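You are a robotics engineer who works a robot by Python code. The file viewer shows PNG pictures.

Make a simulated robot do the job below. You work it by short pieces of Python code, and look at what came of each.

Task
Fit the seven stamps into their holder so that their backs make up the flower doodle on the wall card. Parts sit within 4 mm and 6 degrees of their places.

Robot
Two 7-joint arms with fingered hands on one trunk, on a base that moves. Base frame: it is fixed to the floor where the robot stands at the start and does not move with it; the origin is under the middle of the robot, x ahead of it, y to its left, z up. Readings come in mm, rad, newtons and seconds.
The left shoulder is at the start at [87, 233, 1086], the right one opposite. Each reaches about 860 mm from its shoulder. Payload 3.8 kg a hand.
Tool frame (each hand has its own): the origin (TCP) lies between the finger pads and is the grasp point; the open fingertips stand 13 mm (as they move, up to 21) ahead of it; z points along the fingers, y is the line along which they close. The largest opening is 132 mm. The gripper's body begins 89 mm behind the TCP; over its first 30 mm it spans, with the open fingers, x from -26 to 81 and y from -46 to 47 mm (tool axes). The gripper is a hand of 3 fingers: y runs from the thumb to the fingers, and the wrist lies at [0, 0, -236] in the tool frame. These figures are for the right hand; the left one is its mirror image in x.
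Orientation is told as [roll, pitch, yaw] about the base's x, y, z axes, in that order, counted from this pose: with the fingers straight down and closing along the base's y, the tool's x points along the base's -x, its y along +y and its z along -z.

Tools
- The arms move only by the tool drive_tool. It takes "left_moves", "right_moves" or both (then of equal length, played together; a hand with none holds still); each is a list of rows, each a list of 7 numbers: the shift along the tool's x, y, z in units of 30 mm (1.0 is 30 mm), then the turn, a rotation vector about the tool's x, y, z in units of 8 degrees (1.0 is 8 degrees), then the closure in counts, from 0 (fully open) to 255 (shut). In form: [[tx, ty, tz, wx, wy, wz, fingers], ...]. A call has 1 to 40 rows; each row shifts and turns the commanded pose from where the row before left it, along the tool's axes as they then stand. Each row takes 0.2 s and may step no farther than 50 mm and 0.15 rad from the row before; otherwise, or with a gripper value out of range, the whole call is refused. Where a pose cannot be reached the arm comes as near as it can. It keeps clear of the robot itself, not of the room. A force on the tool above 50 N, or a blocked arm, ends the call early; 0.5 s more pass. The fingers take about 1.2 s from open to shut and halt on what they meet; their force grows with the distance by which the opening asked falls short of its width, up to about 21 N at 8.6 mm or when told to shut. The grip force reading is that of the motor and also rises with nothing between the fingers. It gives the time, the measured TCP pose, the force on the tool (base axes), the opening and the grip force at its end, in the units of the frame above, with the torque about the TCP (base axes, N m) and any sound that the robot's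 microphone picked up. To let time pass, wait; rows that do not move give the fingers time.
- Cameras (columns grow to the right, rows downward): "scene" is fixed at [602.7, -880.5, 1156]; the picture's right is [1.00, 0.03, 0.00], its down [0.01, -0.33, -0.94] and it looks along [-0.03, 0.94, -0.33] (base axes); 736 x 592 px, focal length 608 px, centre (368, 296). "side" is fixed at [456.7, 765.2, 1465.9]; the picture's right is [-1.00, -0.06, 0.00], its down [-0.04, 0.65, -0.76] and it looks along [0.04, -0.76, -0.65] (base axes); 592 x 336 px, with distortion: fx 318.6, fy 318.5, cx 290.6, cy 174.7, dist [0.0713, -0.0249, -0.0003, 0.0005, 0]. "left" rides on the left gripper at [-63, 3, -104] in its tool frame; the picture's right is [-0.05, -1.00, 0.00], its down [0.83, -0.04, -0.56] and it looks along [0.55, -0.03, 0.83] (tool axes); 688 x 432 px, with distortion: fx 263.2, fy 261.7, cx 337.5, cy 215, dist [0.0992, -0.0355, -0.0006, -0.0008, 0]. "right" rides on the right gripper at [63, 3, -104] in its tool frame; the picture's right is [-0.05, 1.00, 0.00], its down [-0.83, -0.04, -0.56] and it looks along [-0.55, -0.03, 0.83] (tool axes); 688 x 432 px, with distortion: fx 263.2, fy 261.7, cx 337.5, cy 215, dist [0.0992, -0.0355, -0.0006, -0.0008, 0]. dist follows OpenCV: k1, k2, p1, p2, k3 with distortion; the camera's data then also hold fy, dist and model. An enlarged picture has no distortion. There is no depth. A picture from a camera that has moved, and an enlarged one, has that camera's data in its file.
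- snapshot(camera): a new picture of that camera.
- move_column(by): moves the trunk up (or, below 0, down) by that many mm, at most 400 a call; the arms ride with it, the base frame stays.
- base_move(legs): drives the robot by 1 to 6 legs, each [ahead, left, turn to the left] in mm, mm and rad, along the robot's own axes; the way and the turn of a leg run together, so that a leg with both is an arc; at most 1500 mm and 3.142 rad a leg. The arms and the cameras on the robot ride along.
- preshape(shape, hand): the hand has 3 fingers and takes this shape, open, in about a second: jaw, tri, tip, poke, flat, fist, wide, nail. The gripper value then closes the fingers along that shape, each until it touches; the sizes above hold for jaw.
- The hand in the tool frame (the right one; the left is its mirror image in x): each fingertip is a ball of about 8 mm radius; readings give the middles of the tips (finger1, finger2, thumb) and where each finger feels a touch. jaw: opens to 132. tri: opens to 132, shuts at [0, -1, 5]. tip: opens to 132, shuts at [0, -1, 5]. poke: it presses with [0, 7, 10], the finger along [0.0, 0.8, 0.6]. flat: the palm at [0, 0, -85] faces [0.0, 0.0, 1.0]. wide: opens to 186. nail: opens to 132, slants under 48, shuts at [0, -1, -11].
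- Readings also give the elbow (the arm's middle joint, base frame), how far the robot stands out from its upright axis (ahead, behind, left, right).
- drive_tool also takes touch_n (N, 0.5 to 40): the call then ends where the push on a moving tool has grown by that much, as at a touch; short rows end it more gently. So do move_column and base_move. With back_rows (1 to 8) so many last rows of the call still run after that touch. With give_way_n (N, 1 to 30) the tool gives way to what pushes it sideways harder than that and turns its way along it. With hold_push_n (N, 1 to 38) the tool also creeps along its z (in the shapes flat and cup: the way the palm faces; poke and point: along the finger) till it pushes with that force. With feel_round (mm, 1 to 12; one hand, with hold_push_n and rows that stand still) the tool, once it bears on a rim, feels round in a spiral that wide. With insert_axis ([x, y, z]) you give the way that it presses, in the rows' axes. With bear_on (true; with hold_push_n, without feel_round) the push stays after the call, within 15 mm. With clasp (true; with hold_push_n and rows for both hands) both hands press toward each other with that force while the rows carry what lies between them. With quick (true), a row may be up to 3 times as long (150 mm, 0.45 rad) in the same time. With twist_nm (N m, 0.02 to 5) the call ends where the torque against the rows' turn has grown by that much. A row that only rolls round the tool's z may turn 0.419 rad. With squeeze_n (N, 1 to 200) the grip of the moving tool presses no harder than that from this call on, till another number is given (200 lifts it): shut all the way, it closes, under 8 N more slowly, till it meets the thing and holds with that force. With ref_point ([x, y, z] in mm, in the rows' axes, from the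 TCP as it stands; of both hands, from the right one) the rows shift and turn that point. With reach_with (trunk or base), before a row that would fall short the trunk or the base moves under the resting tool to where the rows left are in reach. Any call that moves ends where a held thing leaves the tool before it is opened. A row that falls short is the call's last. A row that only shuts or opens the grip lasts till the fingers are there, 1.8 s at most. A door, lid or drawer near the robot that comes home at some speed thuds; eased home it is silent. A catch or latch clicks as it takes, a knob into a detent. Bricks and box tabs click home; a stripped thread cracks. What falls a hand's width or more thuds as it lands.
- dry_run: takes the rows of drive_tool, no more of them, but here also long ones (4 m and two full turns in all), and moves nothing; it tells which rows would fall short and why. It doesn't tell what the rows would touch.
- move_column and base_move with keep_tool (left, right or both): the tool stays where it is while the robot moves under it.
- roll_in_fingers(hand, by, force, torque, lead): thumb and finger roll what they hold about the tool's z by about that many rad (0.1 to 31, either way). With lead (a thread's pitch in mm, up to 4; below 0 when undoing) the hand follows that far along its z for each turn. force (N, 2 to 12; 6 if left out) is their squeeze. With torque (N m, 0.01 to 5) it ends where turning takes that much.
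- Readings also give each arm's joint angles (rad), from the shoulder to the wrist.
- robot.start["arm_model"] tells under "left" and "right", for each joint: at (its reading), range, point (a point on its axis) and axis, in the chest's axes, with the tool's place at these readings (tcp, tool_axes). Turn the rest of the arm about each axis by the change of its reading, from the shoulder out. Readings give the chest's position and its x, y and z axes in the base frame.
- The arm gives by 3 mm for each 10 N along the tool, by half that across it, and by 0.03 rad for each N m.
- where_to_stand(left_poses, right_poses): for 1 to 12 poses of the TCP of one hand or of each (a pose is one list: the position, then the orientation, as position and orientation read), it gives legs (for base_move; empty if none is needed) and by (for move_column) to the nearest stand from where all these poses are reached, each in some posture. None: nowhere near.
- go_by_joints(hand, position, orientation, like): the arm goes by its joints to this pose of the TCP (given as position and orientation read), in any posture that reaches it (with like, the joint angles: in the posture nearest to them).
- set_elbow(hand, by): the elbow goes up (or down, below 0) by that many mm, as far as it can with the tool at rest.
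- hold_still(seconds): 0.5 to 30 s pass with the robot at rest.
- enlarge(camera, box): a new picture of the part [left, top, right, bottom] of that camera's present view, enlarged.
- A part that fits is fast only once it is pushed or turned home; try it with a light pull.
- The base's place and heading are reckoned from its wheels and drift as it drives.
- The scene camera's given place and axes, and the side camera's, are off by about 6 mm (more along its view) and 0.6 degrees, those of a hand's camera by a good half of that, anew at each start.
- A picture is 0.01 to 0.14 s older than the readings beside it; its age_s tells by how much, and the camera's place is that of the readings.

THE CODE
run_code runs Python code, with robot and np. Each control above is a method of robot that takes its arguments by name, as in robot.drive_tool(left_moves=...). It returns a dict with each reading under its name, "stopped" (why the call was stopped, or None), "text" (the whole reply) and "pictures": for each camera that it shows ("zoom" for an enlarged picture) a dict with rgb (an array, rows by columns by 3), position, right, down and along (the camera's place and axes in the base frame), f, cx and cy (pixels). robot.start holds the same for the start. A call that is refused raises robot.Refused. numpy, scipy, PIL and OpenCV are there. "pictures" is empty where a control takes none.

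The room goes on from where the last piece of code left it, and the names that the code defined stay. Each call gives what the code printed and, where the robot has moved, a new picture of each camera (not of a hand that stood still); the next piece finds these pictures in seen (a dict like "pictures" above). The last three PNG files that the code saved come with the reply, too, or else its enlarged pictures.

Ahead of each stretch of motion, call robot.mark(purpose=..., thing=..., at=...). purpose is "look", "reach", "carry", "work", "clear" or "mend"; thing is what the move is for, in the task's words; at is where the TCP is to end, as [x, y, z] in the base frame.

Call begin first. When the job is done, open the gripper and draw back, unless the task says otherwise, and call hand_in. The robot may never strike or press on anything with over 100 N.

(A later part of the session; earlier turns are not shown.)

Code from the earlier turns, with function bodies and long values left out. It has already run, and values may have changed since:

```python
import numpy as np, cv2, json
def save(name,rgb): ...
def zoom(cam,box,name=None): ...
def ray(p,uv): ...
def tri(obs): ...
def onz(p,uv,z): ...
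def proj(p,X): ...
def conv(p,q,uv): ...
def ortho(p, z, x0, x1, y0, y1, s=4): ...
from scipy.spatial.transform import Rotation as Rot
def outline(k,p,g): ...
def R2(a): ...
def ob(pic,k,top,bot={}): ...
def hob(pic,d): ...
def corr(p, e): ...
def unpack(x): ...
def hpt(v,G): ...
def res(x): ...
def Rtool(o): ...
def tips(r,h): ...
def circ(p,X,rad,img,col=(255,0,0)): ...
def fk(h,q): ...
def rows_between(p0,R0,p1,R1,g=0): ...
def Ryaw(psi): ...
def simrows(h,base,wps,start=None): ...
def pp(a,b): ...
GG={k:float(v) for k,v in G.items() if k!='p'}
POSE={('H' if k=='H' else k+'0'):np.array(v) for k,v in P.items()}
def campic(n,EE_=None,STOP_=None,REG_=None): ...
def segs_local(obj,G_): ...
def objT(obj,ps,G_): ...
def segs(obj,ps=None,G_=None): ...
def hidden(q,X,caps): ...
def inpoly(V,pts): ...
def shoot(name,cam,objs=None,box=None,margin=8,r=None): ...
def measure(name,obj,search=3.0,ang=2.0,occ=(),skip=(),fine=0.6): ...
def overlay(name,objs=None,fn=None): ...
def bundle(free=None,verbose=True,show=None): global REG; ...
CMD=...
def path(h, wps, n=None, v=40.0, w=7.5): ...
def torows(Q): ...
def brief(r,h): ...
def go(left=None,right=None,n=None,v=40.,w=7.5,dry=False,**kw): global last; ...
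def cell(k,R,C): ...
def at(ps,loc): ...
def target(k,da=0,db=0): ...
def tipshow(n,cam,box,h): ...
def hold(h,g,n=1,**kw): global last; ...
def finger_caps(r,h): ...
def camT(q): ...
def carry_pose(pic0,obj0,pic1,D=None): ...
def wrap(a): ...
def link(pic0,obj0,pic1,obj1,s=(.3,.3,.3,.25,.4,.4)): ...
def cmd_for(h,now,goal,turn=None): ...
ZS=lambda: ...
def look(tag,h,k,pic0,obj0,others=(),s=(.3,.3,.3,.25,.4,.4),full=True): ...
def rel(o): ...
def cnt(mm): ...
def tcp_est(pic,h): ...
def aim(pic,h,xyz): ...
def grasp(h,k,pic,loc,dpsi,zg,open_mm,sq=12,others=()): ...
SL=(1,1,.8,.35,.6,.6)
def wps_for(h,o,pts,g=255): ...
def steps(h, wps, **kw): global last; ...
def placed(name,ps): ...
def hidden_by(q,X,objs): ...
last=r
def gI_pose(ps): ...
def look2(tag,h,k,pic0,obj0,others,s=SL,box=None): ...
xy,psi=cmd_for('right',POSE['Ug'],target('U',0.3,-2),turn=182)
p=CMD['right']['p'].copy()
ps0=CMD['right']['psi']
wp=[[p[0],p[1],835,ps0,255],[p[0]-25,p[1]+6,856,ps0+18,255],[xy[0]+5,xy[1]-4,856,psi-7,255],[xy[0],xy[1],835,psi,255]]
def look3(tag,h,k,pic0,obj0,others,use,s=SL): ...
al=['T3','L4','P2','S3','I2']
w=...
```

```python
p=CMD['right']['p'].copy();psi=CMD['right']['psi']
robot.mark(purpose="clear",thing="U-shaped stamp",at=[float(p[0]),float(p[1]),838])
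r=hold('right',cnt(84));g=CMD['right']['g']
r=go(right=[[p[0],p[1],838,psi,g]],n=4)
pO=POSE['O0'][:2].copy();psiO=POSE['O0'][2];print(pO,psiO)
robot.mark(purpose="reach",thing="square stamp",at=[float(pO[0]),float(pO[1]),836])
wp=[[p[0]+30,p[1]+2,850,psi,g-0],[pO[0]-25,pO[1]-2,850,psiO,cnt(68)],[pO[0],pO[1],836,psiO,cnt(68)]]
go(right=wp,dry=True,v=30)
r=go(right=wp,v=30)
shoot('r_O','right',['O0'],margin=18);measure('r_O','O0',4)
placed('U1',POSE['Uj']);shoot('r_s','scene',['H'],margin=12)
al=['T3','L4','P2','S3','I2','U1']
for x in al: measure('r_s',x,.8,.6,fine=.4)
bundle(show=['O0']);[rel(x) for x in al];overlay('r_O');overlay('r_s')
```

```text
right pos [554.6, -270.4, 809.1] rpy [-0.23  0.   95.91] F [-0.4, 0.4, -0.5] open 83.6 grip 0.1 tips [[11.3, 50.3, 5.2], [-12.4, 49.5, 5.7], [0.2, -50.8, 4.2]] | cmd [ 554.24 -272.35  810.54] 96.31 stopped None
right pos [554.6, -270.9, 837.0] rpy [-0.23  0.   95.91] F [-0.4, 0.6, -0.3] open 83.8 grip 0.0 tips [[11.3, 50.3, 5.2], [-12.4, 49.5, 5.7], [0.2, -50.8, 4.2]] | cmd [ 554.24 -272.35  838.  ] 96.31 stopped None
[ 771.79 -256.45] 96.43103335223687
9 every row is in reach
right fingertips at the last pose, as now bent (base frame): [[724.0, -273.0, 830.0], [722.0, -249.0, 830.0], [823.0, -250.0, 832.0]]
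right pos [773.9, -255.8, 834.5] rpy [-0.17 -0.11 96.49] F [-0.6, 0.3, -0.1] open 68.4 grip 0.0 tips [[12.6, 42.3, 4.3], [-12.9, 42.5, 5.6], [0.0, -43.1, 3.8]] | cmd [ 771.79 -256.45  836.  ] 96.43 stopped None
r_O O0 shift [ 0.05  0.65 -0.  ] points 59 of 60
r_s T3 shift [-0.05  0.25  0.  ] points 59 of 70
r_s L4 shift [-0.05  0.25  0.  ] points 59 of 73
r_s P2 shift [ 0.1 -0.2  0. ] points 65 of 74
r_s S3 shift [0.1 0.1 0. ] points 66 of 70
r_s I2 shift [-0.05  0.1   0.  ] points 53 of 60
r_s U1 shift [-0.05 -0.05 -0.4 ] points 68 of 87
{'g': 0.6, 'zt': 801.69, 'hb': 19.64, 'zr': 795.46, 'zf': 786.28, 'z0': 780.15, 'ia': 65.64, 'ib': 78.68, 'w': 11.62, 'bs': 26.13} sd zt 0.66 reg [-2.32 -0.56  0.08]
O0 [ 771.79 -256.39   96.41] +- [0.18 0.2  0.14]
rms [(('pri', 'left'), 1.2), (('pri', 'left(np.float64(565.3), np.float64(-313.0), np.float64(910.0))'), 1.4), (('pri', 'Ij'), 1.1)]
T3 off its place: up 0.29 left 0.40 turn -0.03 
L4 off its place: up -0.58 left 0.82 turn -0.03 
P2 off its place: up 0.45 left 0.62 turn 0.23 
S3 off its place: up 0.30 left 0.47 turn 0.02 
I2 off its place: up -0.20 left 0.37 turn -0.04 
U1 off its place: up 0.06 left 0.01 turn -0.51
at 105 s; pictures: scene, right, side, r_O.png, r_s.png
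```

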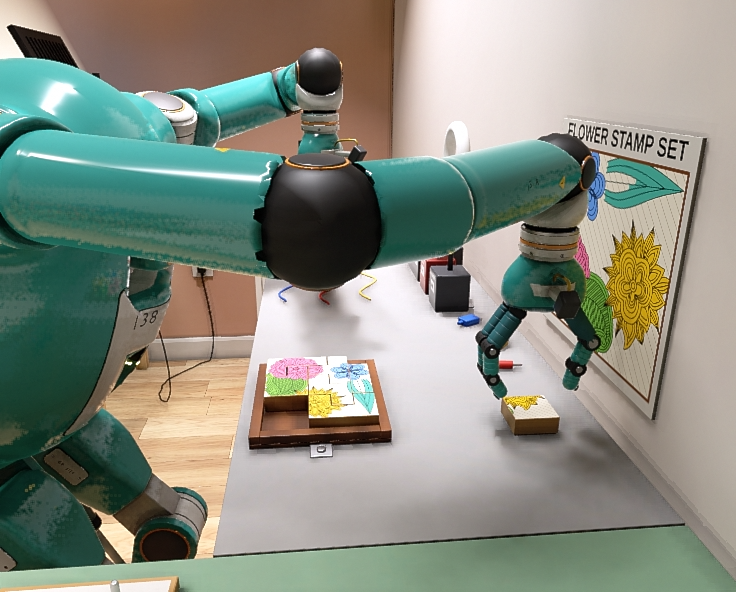

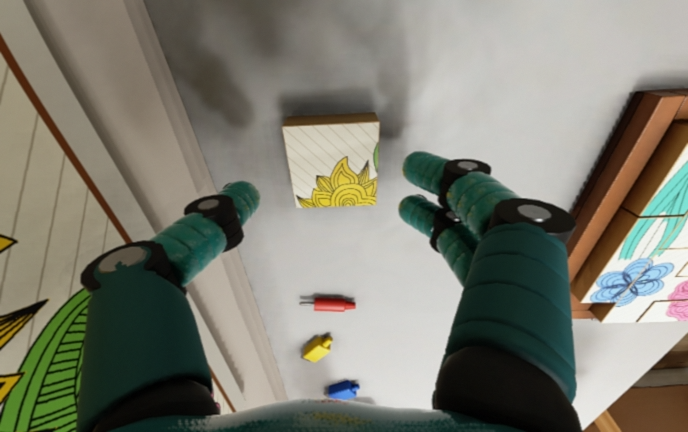

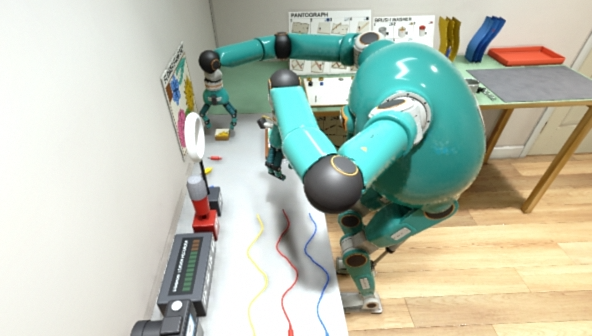

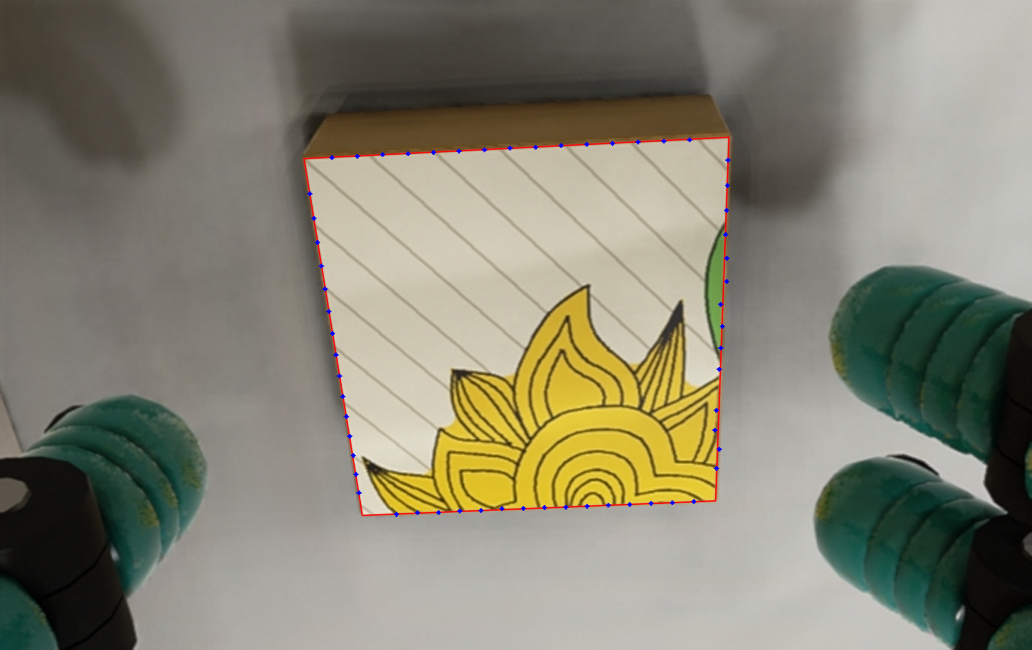

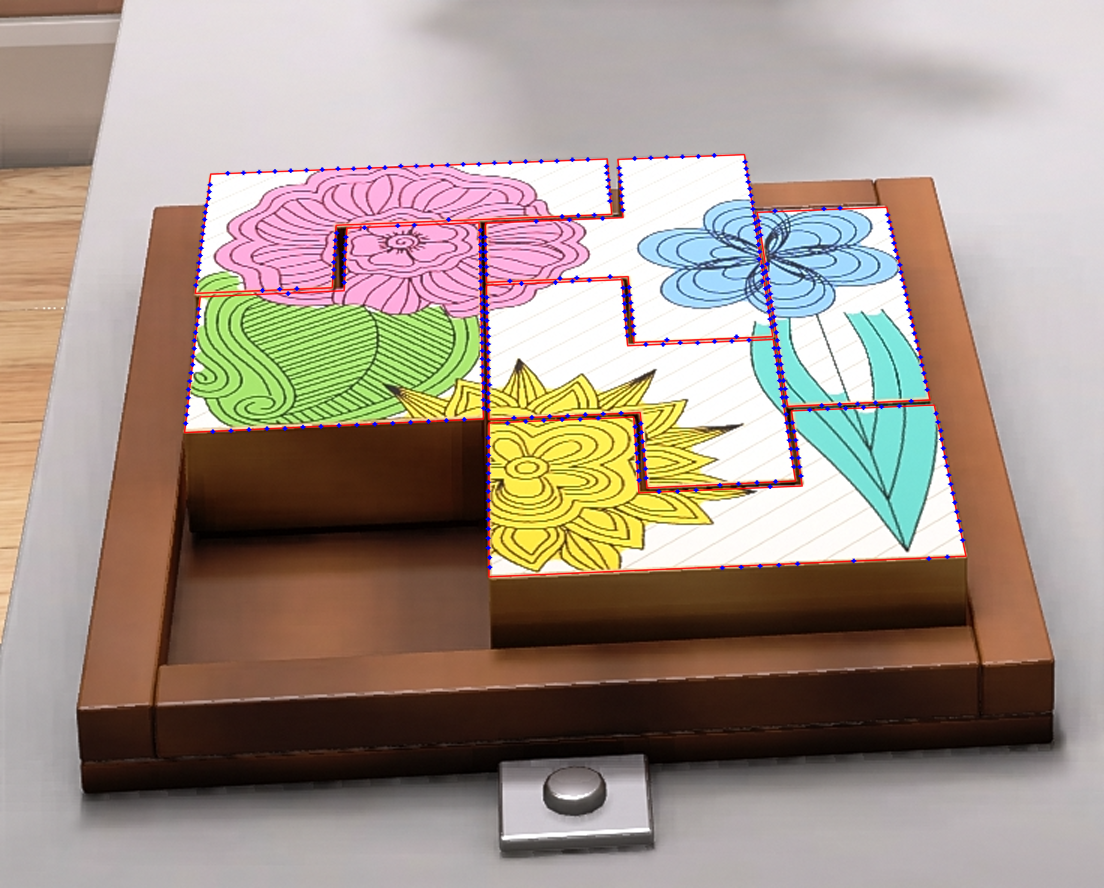

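```python
n=grasp('right','O','r_O',np.array([0,0.3]),0,802.6,64)
shoot('gO_s','scene',['Og'],margin=30);measure('gO_s','Og',3,3)
bundle(show=['Og','O0']);overlay(n);overlay('gO_s')
```

```text
aim [ 770.03 -256.82  804.15] 96.40606558639625
right pos [773.0, -256.3, 803.4] rpy [-0.29 -0.11 96.37] F [0.2, 0.6, -0.4] open 64.6 grip 0.1 tips [[11.8, 40.0, 4.2], [-11.6, 39.9, 5.3], [0.4, -40.7, 3.6]] | cmd [ 770.03 -256.82  804.15] 96.41 stopped None
right pos [773.1, -256.4, 803.2] rpy [-0.29 -0.11 96.37] F [0.6, -0.1, -0.3] open 46.6 grip 11.8 tips [[12.1, 30.3, 4.9], [-11.8, 31.1, 5.2], [0.1, -32.1, 4.6]] | cmd [ 770.03 -256.82  804.15] 96.41 stopped None
touch [[11.8, 27.0, 5.4], [-12.1, 25.5, 5.1], [1.1, -25.5, 4.2]]
gO_P Og shift [ 0.6  -0.15  0.  ] points 50 of 52
gO_s Og shift [0.3  1.05 0.  ] points 41 of 43
{'g': 0.6, 'zt': 801.69, 'hb': 19.65, 'zr': 795.44, 'zf': 786.26, 'z0': 780.14, 'ia': 65.65, 'ib': 78.68, 'w': 11.62, 'bs': 26.13} sd zt 0.66 reg [-2.37 -0.55  0.08]
O0 [ 771.81 -256.46   96.4 ] +- [0.18 0.2  0.14]
Og [ 772.04 -255.45   96.51] +- [0.2  0.23 0.22]
rms [(('pri', 'left'), 1.2), (('pri', 'left(np.float64(565.3), np.float64(-313.0), np.float64(910.0))'), 1.4), (('pri', 'Ij'), 1.1)]
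at 107 s; pictures: scene, right, side, gO_P.png, gO_s.png
```

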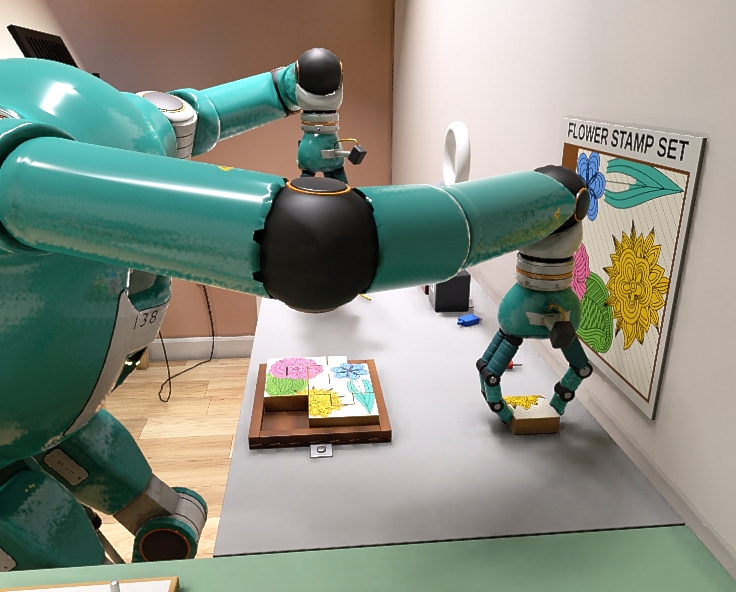

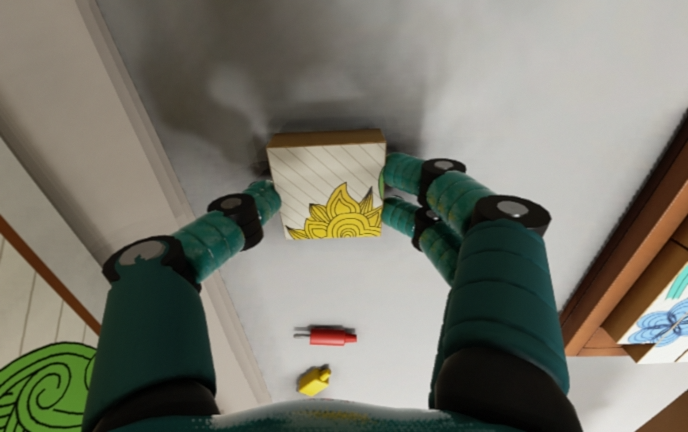

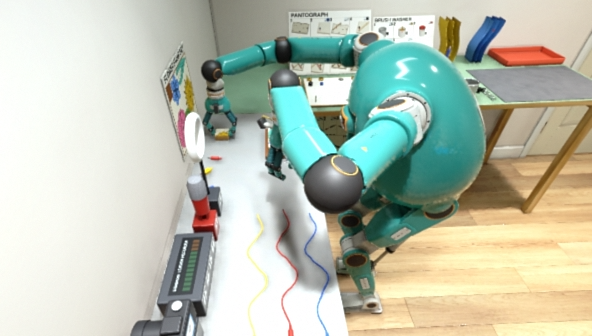

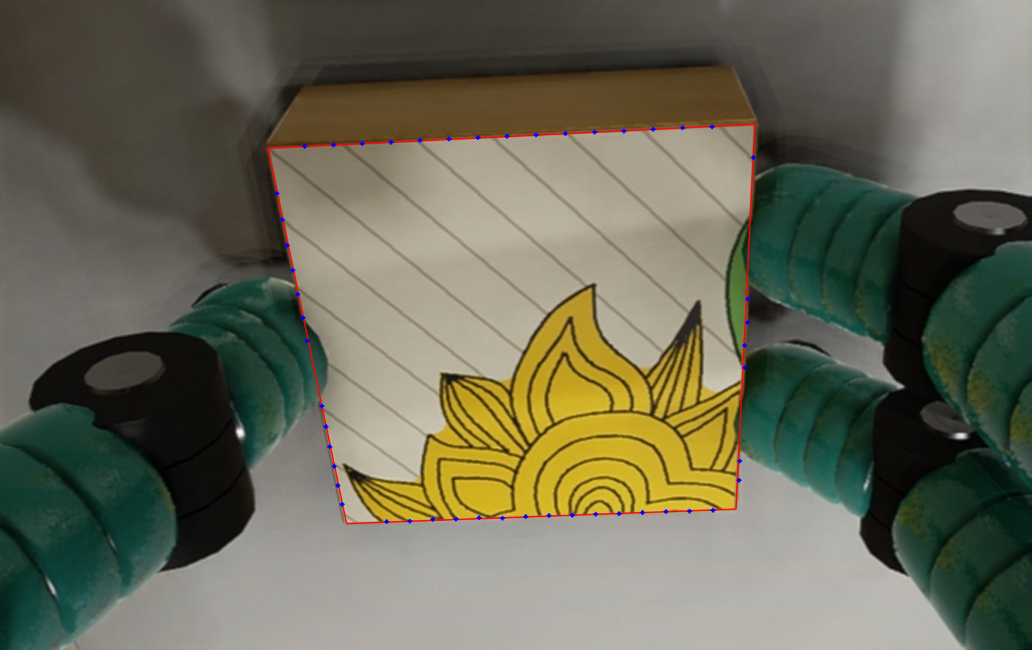

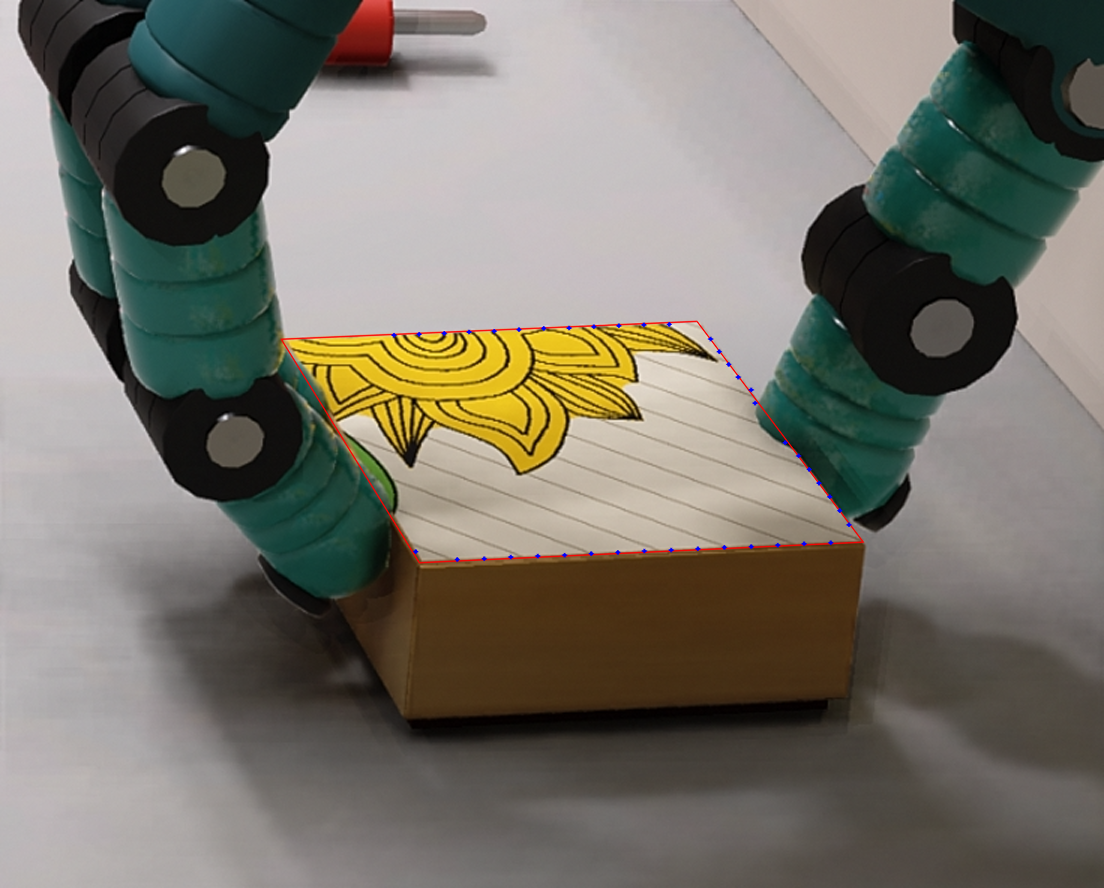

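```python
CR={'p':CMD['right']['p'].copy(),'R':Ryaw(CMD['right']['psi'])}
def pieceT(da,db,ht,roll,turn=0,pitch=0):
    t=target('O',da,db);return Rot.from_euler('xyz',[roll,pitch,t[2]+turn],degrees=True).as_matrix(),np.array([t[0],t[1],ZS()+ht])
def drive6(o,Ts,g=255,dry=False,**kw):
    global last
    Rn,tn=objT(o,POSE[o],GG);p,R=CR['p'],CR['R'];rows=[]
    for Rd,td in Ts:
        Dm=Rd@Rn.T;p1=td+Dm@(CR['p']-tn);R1=Dm@CR['R']
        rows.append([float(x) for x in rows_between(p,R,p1,R1,g)]);p,R=p1,R1
    if dry: print(len(rows),np.abs(np.array(rows)).max(0),robot.dry_run(right_moves=rows)['text']);return p
    r=robot.drive_tool(right_moves=rows,**kw);last=r
    CR['p'],CR['R']=(np.array(r['right_position']) if r['stopped'] else p),R
    CMD['right']['p']=CR['p'].copy();brief(r,'right');print(r.get('right_touch'));return r
# path of the stamp's back: x,y,z,yaw,roll
g0=POSE['Og'];t=target('O',0.2,-2.5);zt=GG['zt']
W=np.array([[g0[0],g0[1],zt,g0[2],0],[g0[0],g0[1],zt+30,g0[2],0],[g0[0]-35,g0[1]-2,zt+55,g0[2]-10,0],[t[0]+15,t[1]-1,ZS()+52,t[2]+4,9],[t[0],t[1],ZS()+28,t[2],10]])
d=np.diff(W,axis=0);cost=np.maximum(np.linalg.norm(d[:,:3],axis=1)/25,np.abs(d[:,3])/7);s=np.r_[0,np.cumsum(cost)];n=int(s[-1]+2.5)
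sp=np.minimum(1,np.minimum(np.arange(n)+1,n-np.arange(n))/2.5);u=np.r_[0,np.cumsum(sp)]/sp.sum()*s[-1]
Q=np.stack([np.interp(u,s,W[:,k]) for k in range(5)],1);Q[1:-1]=.2*Q[:-2]+.6*Q[1:-1]+.2*Q[2:]
Ts=[(Rot.from_euler('xyz',[q[4],0,q[3]],degrees=True).as_matrix(),q[:3]) for q in Q[1:]]
pe=drive6('Og',Ts,dry=True)
robot.mark(purpose="carry",thing="square stamp",at=[float(pe[0]),float(pe[1]),816])
r=drive6('Og',Ts)
look3('h','right','O','gO_P','Og',al,['U1','P2'],s=(1.5,1.5,1,1,2,2))
```

```text
17 [  0.64   0.67   0.55   0.1    0.11   0.84 255.  ] every row is in reach
right fingertips at the last pose, as now bent (base frame): [[476.0, -246.0, 838.0], [500.0, -243.0, 838.0], [495.0, -307.0, 828.0]]
right pos [492.7, -276.0, 838.7] rpy [10.08 -0.17  6.36] F [0.1, -0.1, -1.3] open 46.6 grip 11.9 tips [[12.1, 30.3, 4.9], [-11.8, 31.1, 5.2], [0.1, -32.1, 4.6]] | cmd [ 491.   -277.43  838.61] 96.41 stopped None
[[11.6, 26.1, 5.1], [-11.8, 25.7, 5.0], [-0.3, -25.7, 3.9]]
hO_P Oh shift [-0.05 -0.2  -0.  ] points 50 of 55
hO_H H shift [ 0.35 -1.45  0.  ] points 148 of 157
hO_H U1 shift [0.2  0.65 0.2 ] points 54 of 58
hO_P U1 shift [0.2  0.65 0.2 ] points 37 of 39
hO_H P2 shift [-0.4   0.65  0.  ] points 24 of 34
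hO_P P2 shift [-0.4   0.65  0.  ] points 21 of 29
hO_H H shift [-0.1   0.05  0.  ] points 148 of 158
hO_S Oh shift [ 0.15 -0.3  -0.  ] points 35 of 39
hO_S H shift [0. 0. 0.] points 228 of 235
hO_P Oh shift [ 0.   0.  -0.2] points 47 of 53
{'g': 0.59, 'zt': 801.51, 'hb': 19.64, 'zr': 795.29, 'zf': 786.09, 'z0': 779.99, 'ia': 65.64, 'ib': 78.68, 'w': 11.61, 'bs': 26.14} sd zt 0.65 reg [-2.34 -0.66  0.08]
H [ 524.34 -220.27    6.84] +- [0.13 0.13 0.03]
rms [(('pri', 'left'), 1.3), (('pri', 'left(np.float64(565.3), np.float64(-313.0), np.float64(910.0))'), 1.4), (('pri', 'Ij'), 1.1)]
Oh off its place: up 0.23 left 1.43 turn -0.28 height 28.41 tilt 10.33 0.34
T3 off its place: up 0.29 left 0.44 turn -0.03 
L4 off its place: up -0.59 left 0.88 turn -0.03 
P2 off its place: up 0.42 left 0.68 turn 0.21 
S3 off its place: up 0.29 left 0.51 turn 0.03 
I2 off its place: up -0.20 left 0.42 turn -0.04 
U1 off its place: up 0.07 left 0.44 turn -0.49
at 111 s; pictures: scene, right, side, hO_H.png, hO_P.png, hO_S.png
```

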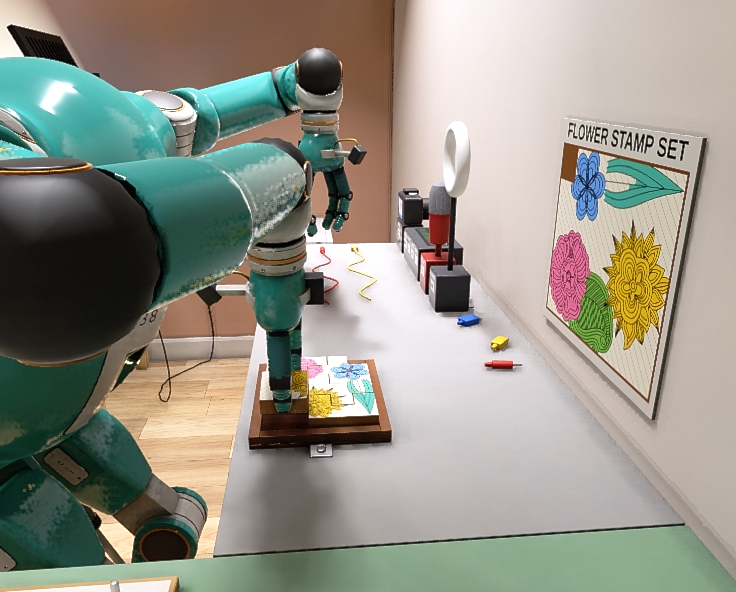

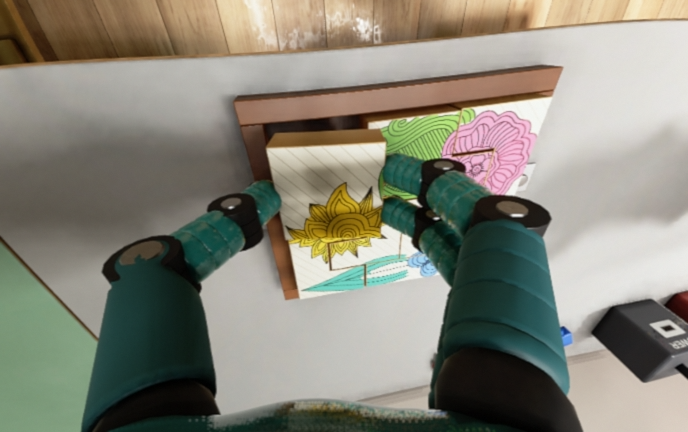

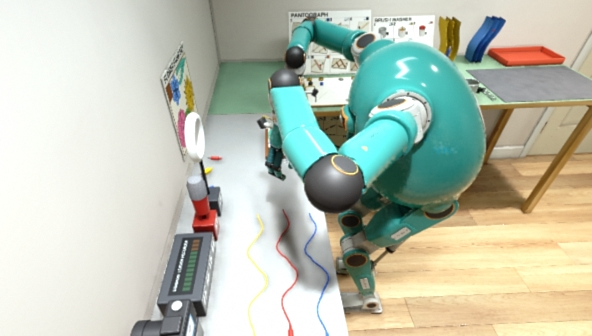

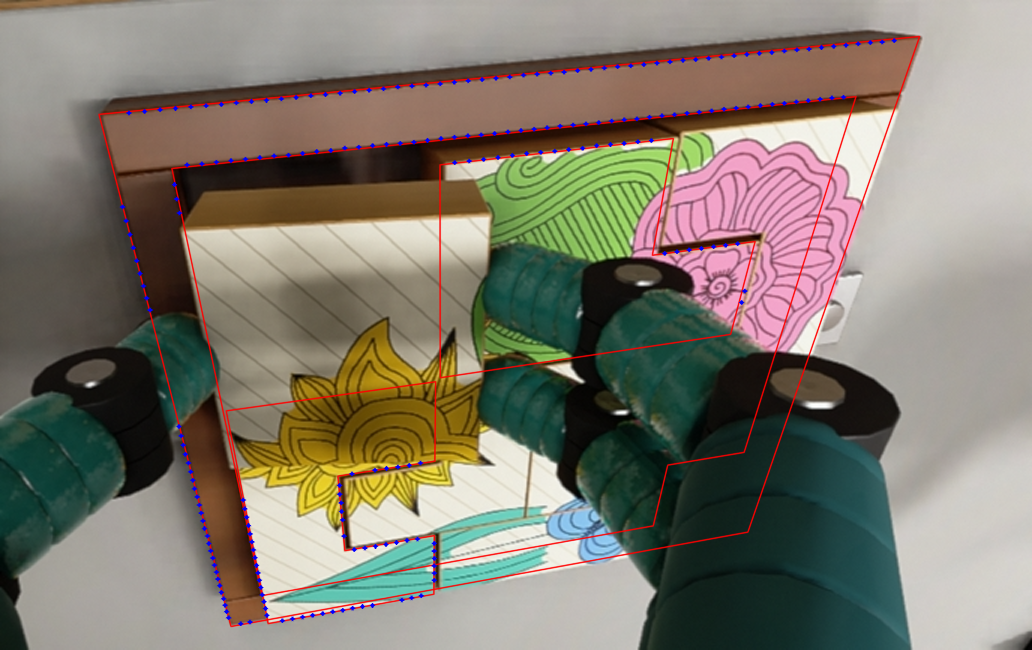

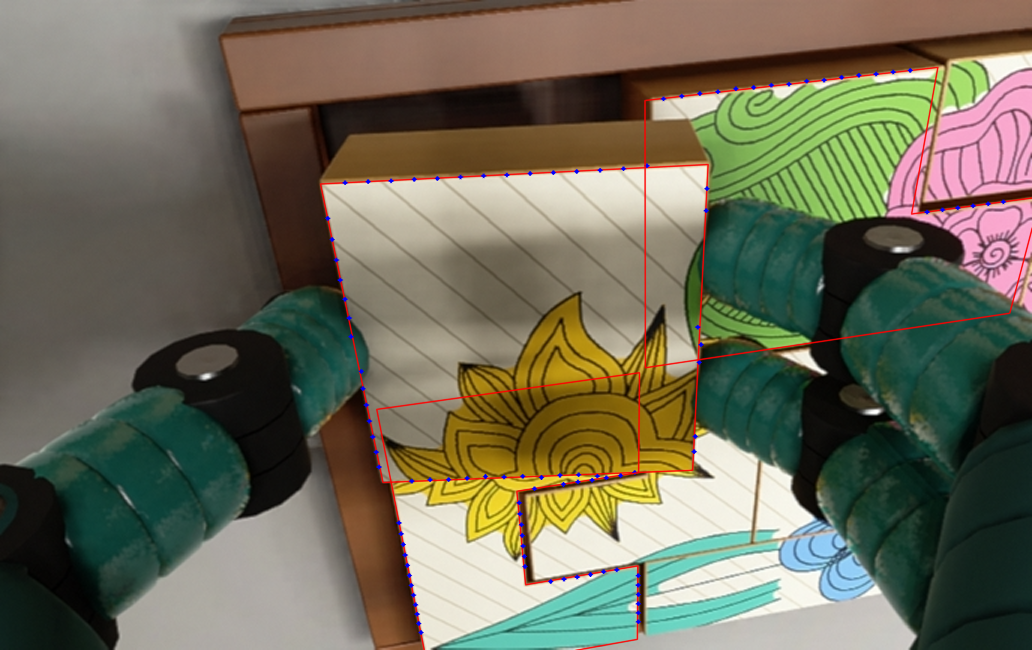

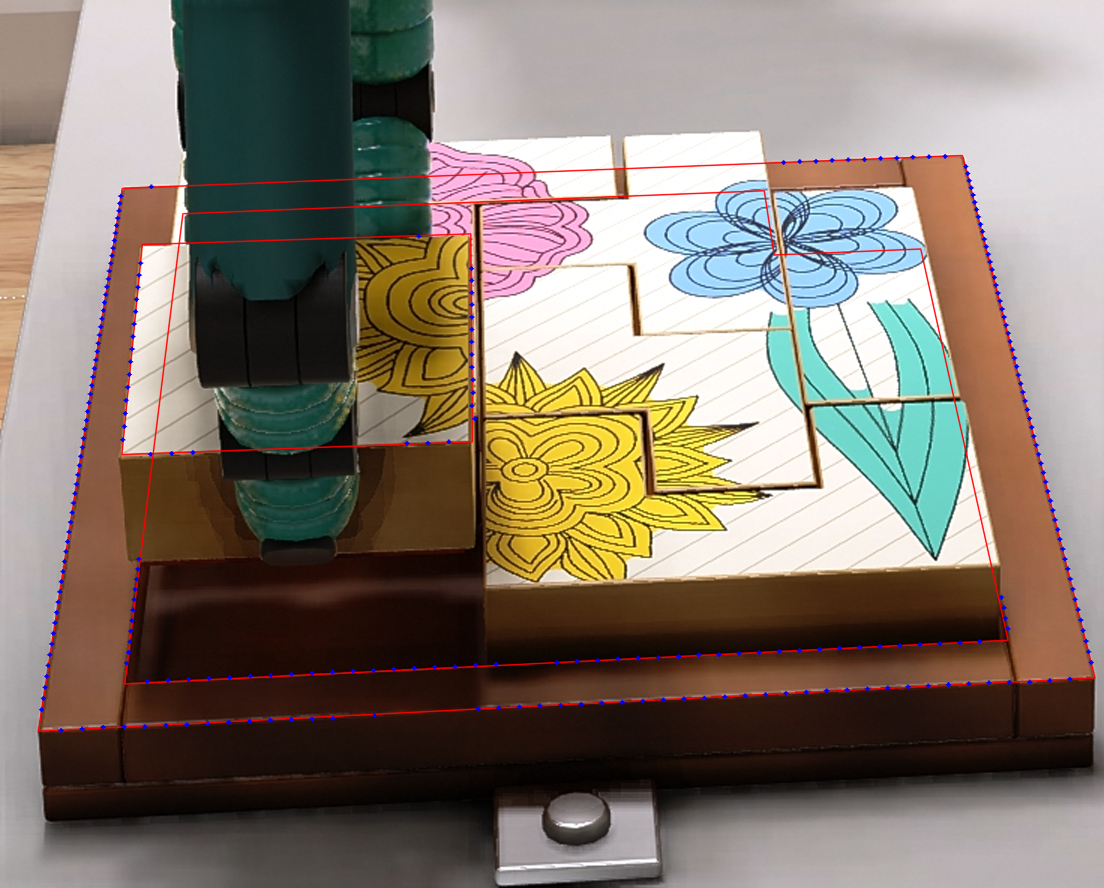

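```python
Ts=[pieceT(*q) for q in [(-0.1,-1,27.5,10.3,-.2,.3),(-0.6,-3,25.5,10.3,-.2,.3),(-0.8,-3.3,22.5,10.3,-.2,.3),(-0.7,-3.2,19,10.3,-.2,.3),(-0.4,-3,15.5,10.3,-.2,.3)]]
r=drive6('Oh',Ts,touch_n=3)
look3('i','right','O','hO_P','Oh',al,['U1','P2'])
```

```text
right pos [491.8, -279.6, 824.2] rpy [ 9.97 -0.17  6.47] F [-0.3, -0.7, -0.6] open 46.6 grip 12.2 tips [[12.1, 30.3, 4.9], [-11.8, 31.1, 5.2], [0.1, -32.1, 4.6]] | cmd [ 490.9 -281.9  825.7] 96.41 stopped None
[[12.3, 26.4, 5.2], [-12.1, 25.9, 4.4], [-0.5, -26.5, 4.5]]
iO_P Oi shift [-0.05  0.1  -0.  ] points 50 of 53
iO_H H shift [-1.    0.65  0.  ] points 148 of 156
iO_H U1 shift [0.2 0.2 0.2] points 55 of 65
iO_P U1 shift [0.35 0.2  0.4 ] points 35 of 37
iO_H P2 shift [-0.4   0.65  0.  ] points 32 of 32
iO_P P2 shift [-0.4   0.65  0.4 ] points 22 of 23
iO_H H shift [-0.1   0.05  0.  ] points 147 of 156
iO_S Oi shift [ 0.45 -0.45 -0.  ] points 35 of 40
iO_S H shift [0. 0. 0.] points 217 of 225
iO_P Oi shift [ 0.   0.  -0.2] points 51 of 54
{'g': 0.59, 'zt': 801.66, 'hb': 19.63, 'zr': 795.45, 'zf': 786.23, 'z0': 780.15, 'ia': 65.64, 'ib': 78.68, 'w': 11.6, 'bs': 26.14} sd zt 0.64 reg [-2.35 -0.64  0.09]
H [ 524.33 -220.24    6.83] +- [0.13 0.13 0.03]
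rms [(('pri', 'scene'), 1.0), (('pri', 'left'), 1.3), (('pri', 'left(np.float64(565.3), np.float64(-313.0), np.float64(910.0))'), 1.4), (('pri', 'Ij'), 1.1)]
Oi off its place: up -0.01 left -3.36 turn -0.09 height 14.20 tilt 9.84 0.14
T3 off its place: up 0.29 left 0.46 turn -0.03 
L4 off its place: up -0.58 left 0.92 turn -0.03 
P2 off its place: up 0.40 left 0.82 turn 0.20 
S3 off its place: up 0.28 left 0.55 turn 0.03 
I2 off its place: up -0.21 left 0.47 turn -0.03 
U1 off its place: up 0.08 left 0.41 turn -0.39
at 113 s; pictures: scene, right, side, iO_H.png, iO_P.png, iO_S.png
```

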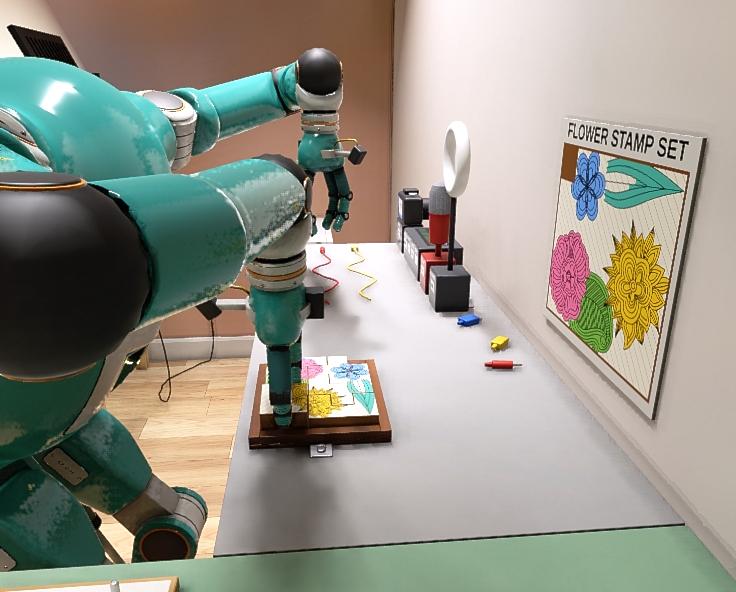

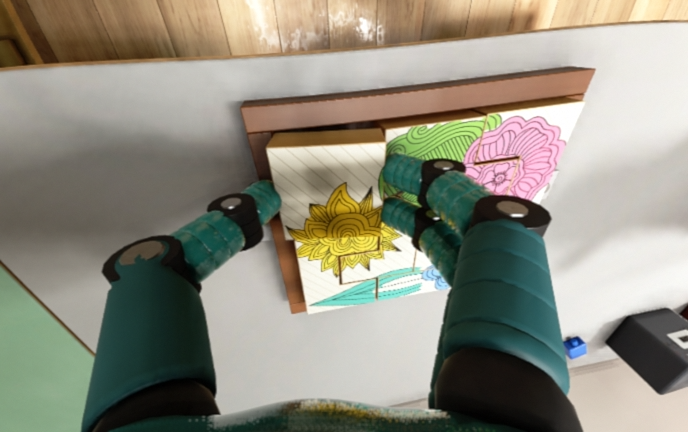

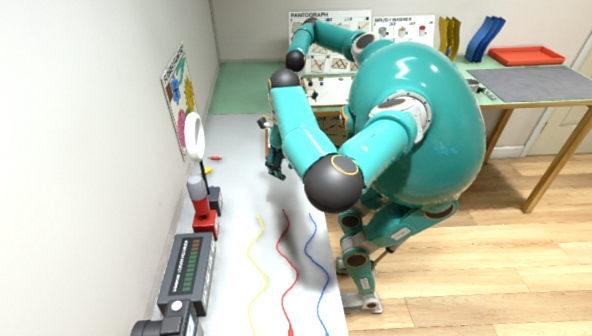

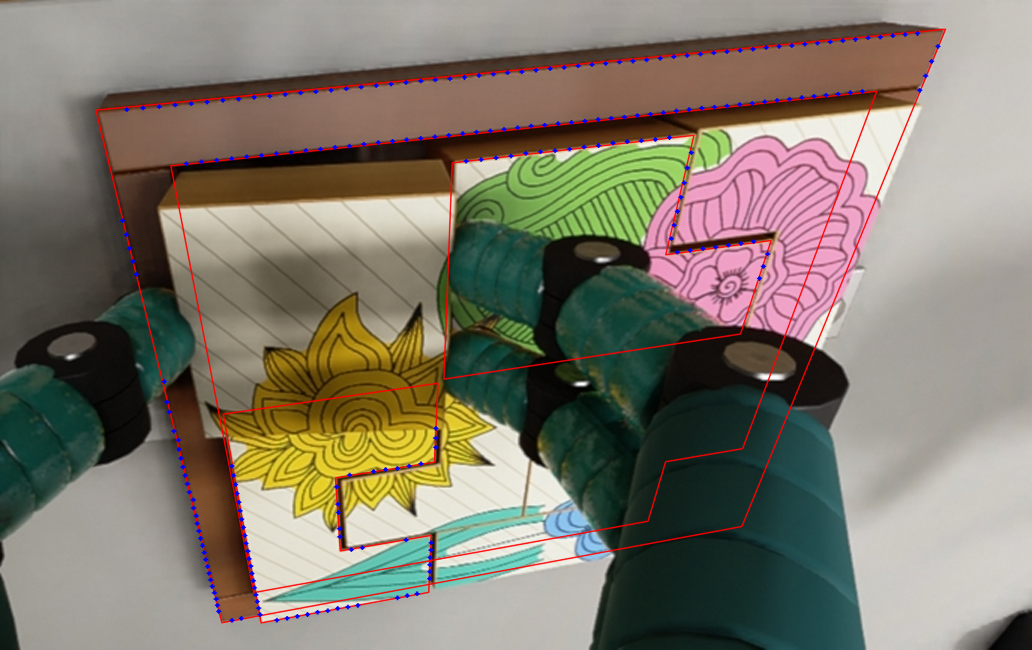

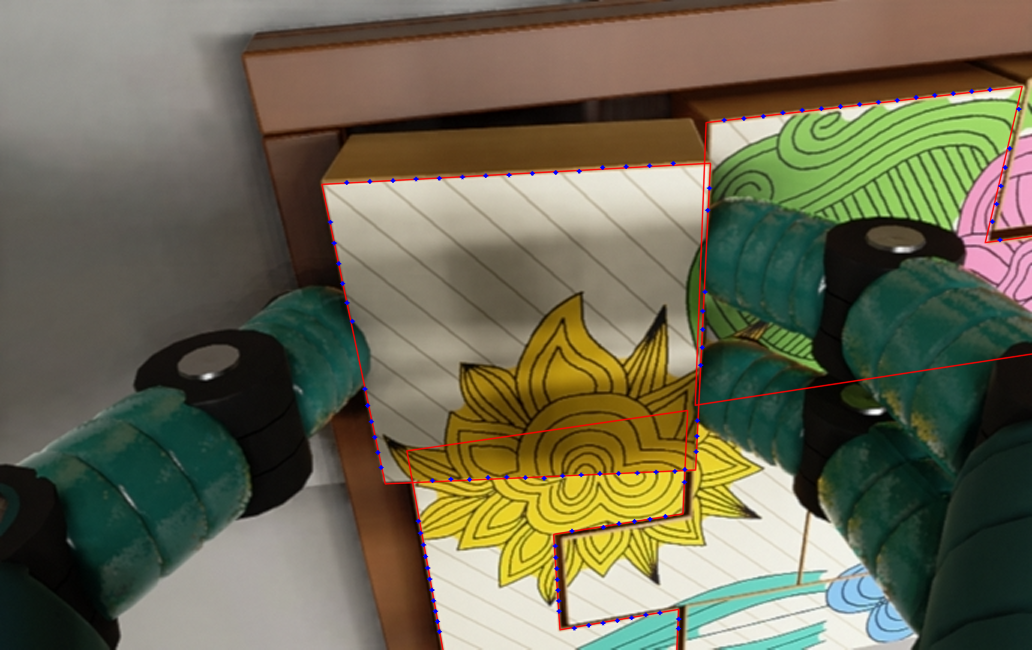

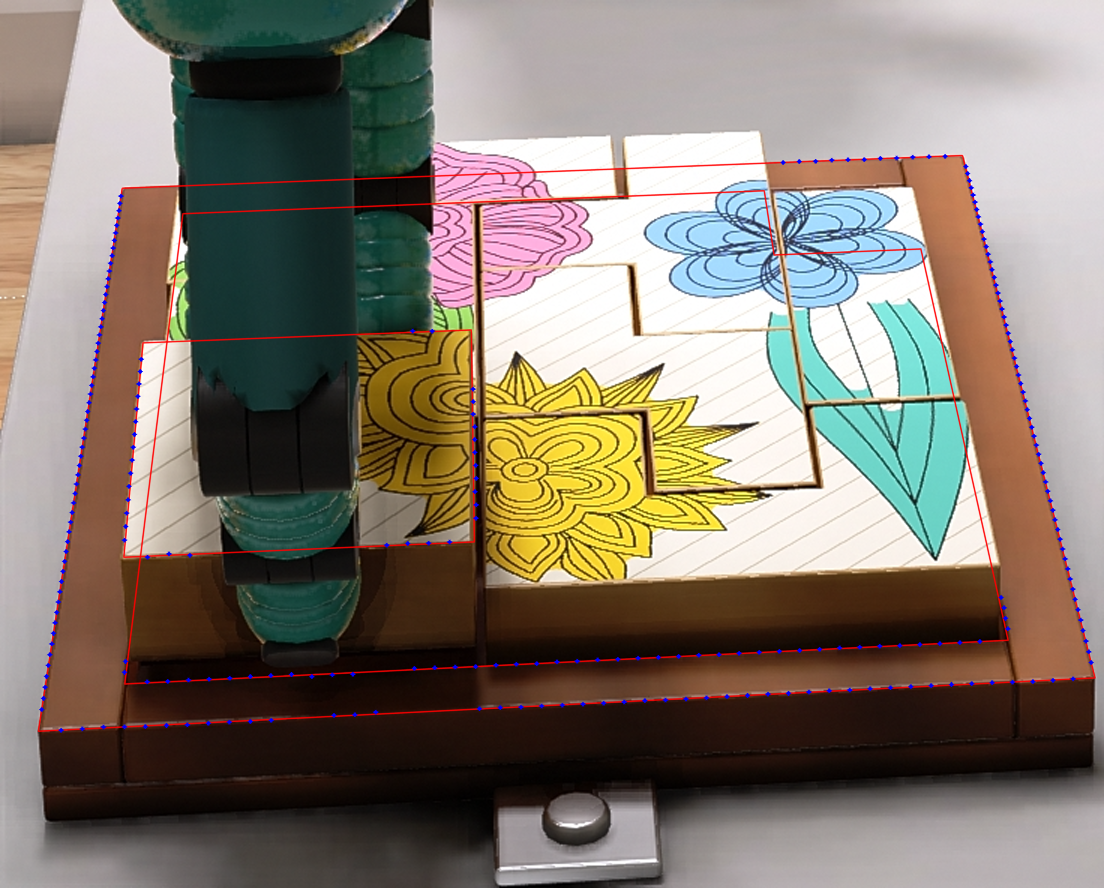

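```python
Ts=[pieceT(*q) for q in [(0.1,-2.9,13,9.84,-.1,.14),(0.2,-2.5,11.5,9.84,-.1,.14),(0.2,-2.4,9.8,9.84,-.1,.14),(0.2,-2.4,8.4,9.84,-.1,.14),(0.2,-2.4,7.4,9.84,-.1,.14)]]
r=drive6('Oi',Ts,touch_n=2.5)
look3('j','right','O','iO_P','Oi',al,['U1'])
R_,t_=objT('Oj',POSE['Oj'],GG);Rh=Rot.from_euler('z',POSE['H'][2],degrees=True).as_matrix()
for a in(25.5,-25.5):
    for b in(25.5,-25.5):
        X=Rh.T@(R_@np.array([a,b,-19.6])+t_-np.r_[POSE['H'][:2],GG['zf']]);print('wood corner',a,b,X)
print('rim at',-GG['ia'],-GG['ib'],'top',GG['zr']-GG['zf'])
```

```text
right pos [492.5, -278.9, 819.8] rpy [ 9.97 -0.17  6.59] F [0.4, -0.1, 0.4] open 46.6 grip 12.2 tips [[12.0, 31.4, 5.5], [-11.6, 32.3, 4.7], [0.1, -32.1, 4.6]] | cmd [ 492.5 -278.9  819.8] 96.41 stopped stopped in row 5 (right hand): the force on the tool changed by as much as was asked; the commanded pose now lies on the row's line, as far along as the tool got
[[12.7, 26.0, 4.2], [-12.1, 26.0, 5.8], [-0.1, -24.9, 3.7]]
jO_P Oj shift [-0.05  0.25  0.2 ] points 52 of 60
jO_H H shift [ 0.5  -0.85  0.  ] points 142 of 156
jO_H U1 shift [0.65 0.35 0.  ] points 26 of 65
jO_P U1 shift [0.65 0.5  0.  ] points 21 of 37
jO_H H shift [ 0.05 -0.1   0.  ] points 143 of 156
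jO_S Oj shift [ 1.2  1.2 -1. ] points 32 of 39
jO_S H shift [0. 0. 0.] points 217 of 226
jO_P Oj shift [-0.15  0.    0.  ] points 53 of 59
{'g': 0.59, 'zt': 801.56, 'hb': 19.63, 'zr': 795.36, 'zf': 786.14, 'z0': 780.06, 'ia': 65.64, 'ib': 78.68, 'w': 11.59, 'bs': 26.14} sd zt 0.64 reg [-2.31 -0.7   0.09]
H [ 524.33 -220.26    6.83] +- [0.13 0.13 0.03]
rms [(('pri', 'scene'), 1.0), (('pri', 'left'), 1.3), (('pri', 'left(np.float64(565.3), np.float64(-313.0), np.float64(910.0))'), 1.4), (('pri', 'Ij'), 1.1)]
Oj off its place: up -0.13 left -1.42 turn -0.16 height 12.73 tilt 9.37 0.60
T3 off its place: up 0.28 left 0.47 turn -0.03 
L4 off its place: up -0.58 left 0.93 turn -0.03 
P2 off its place: up 0.40 left 0.83 turn 0.20 
S3 off its place: up 0.28 left 0.56 turn 0.03 
I2 off its place: up -0.21 left 0.48 turn -0.03 
U1 off its place: up 0.08 left 0.48 turn -0.39 
wood corner 25.5 25.5 [-13.71 -25.15  18.78]
wood corner 25.5 -25.5 [-13.94 -75.46  10.48]
wood corner -25.5 25.5 [-64.7  -25.    19.31]
wood corner -25.5 -25.5 [-64.93 -75.32  11.01]
rim at -65.63727702098338 -78.68042618180613 top 9.222104388479806
at 114 s; pictures: scene, right, side, jO_H.png, jO_P.png, jO_S.png
```

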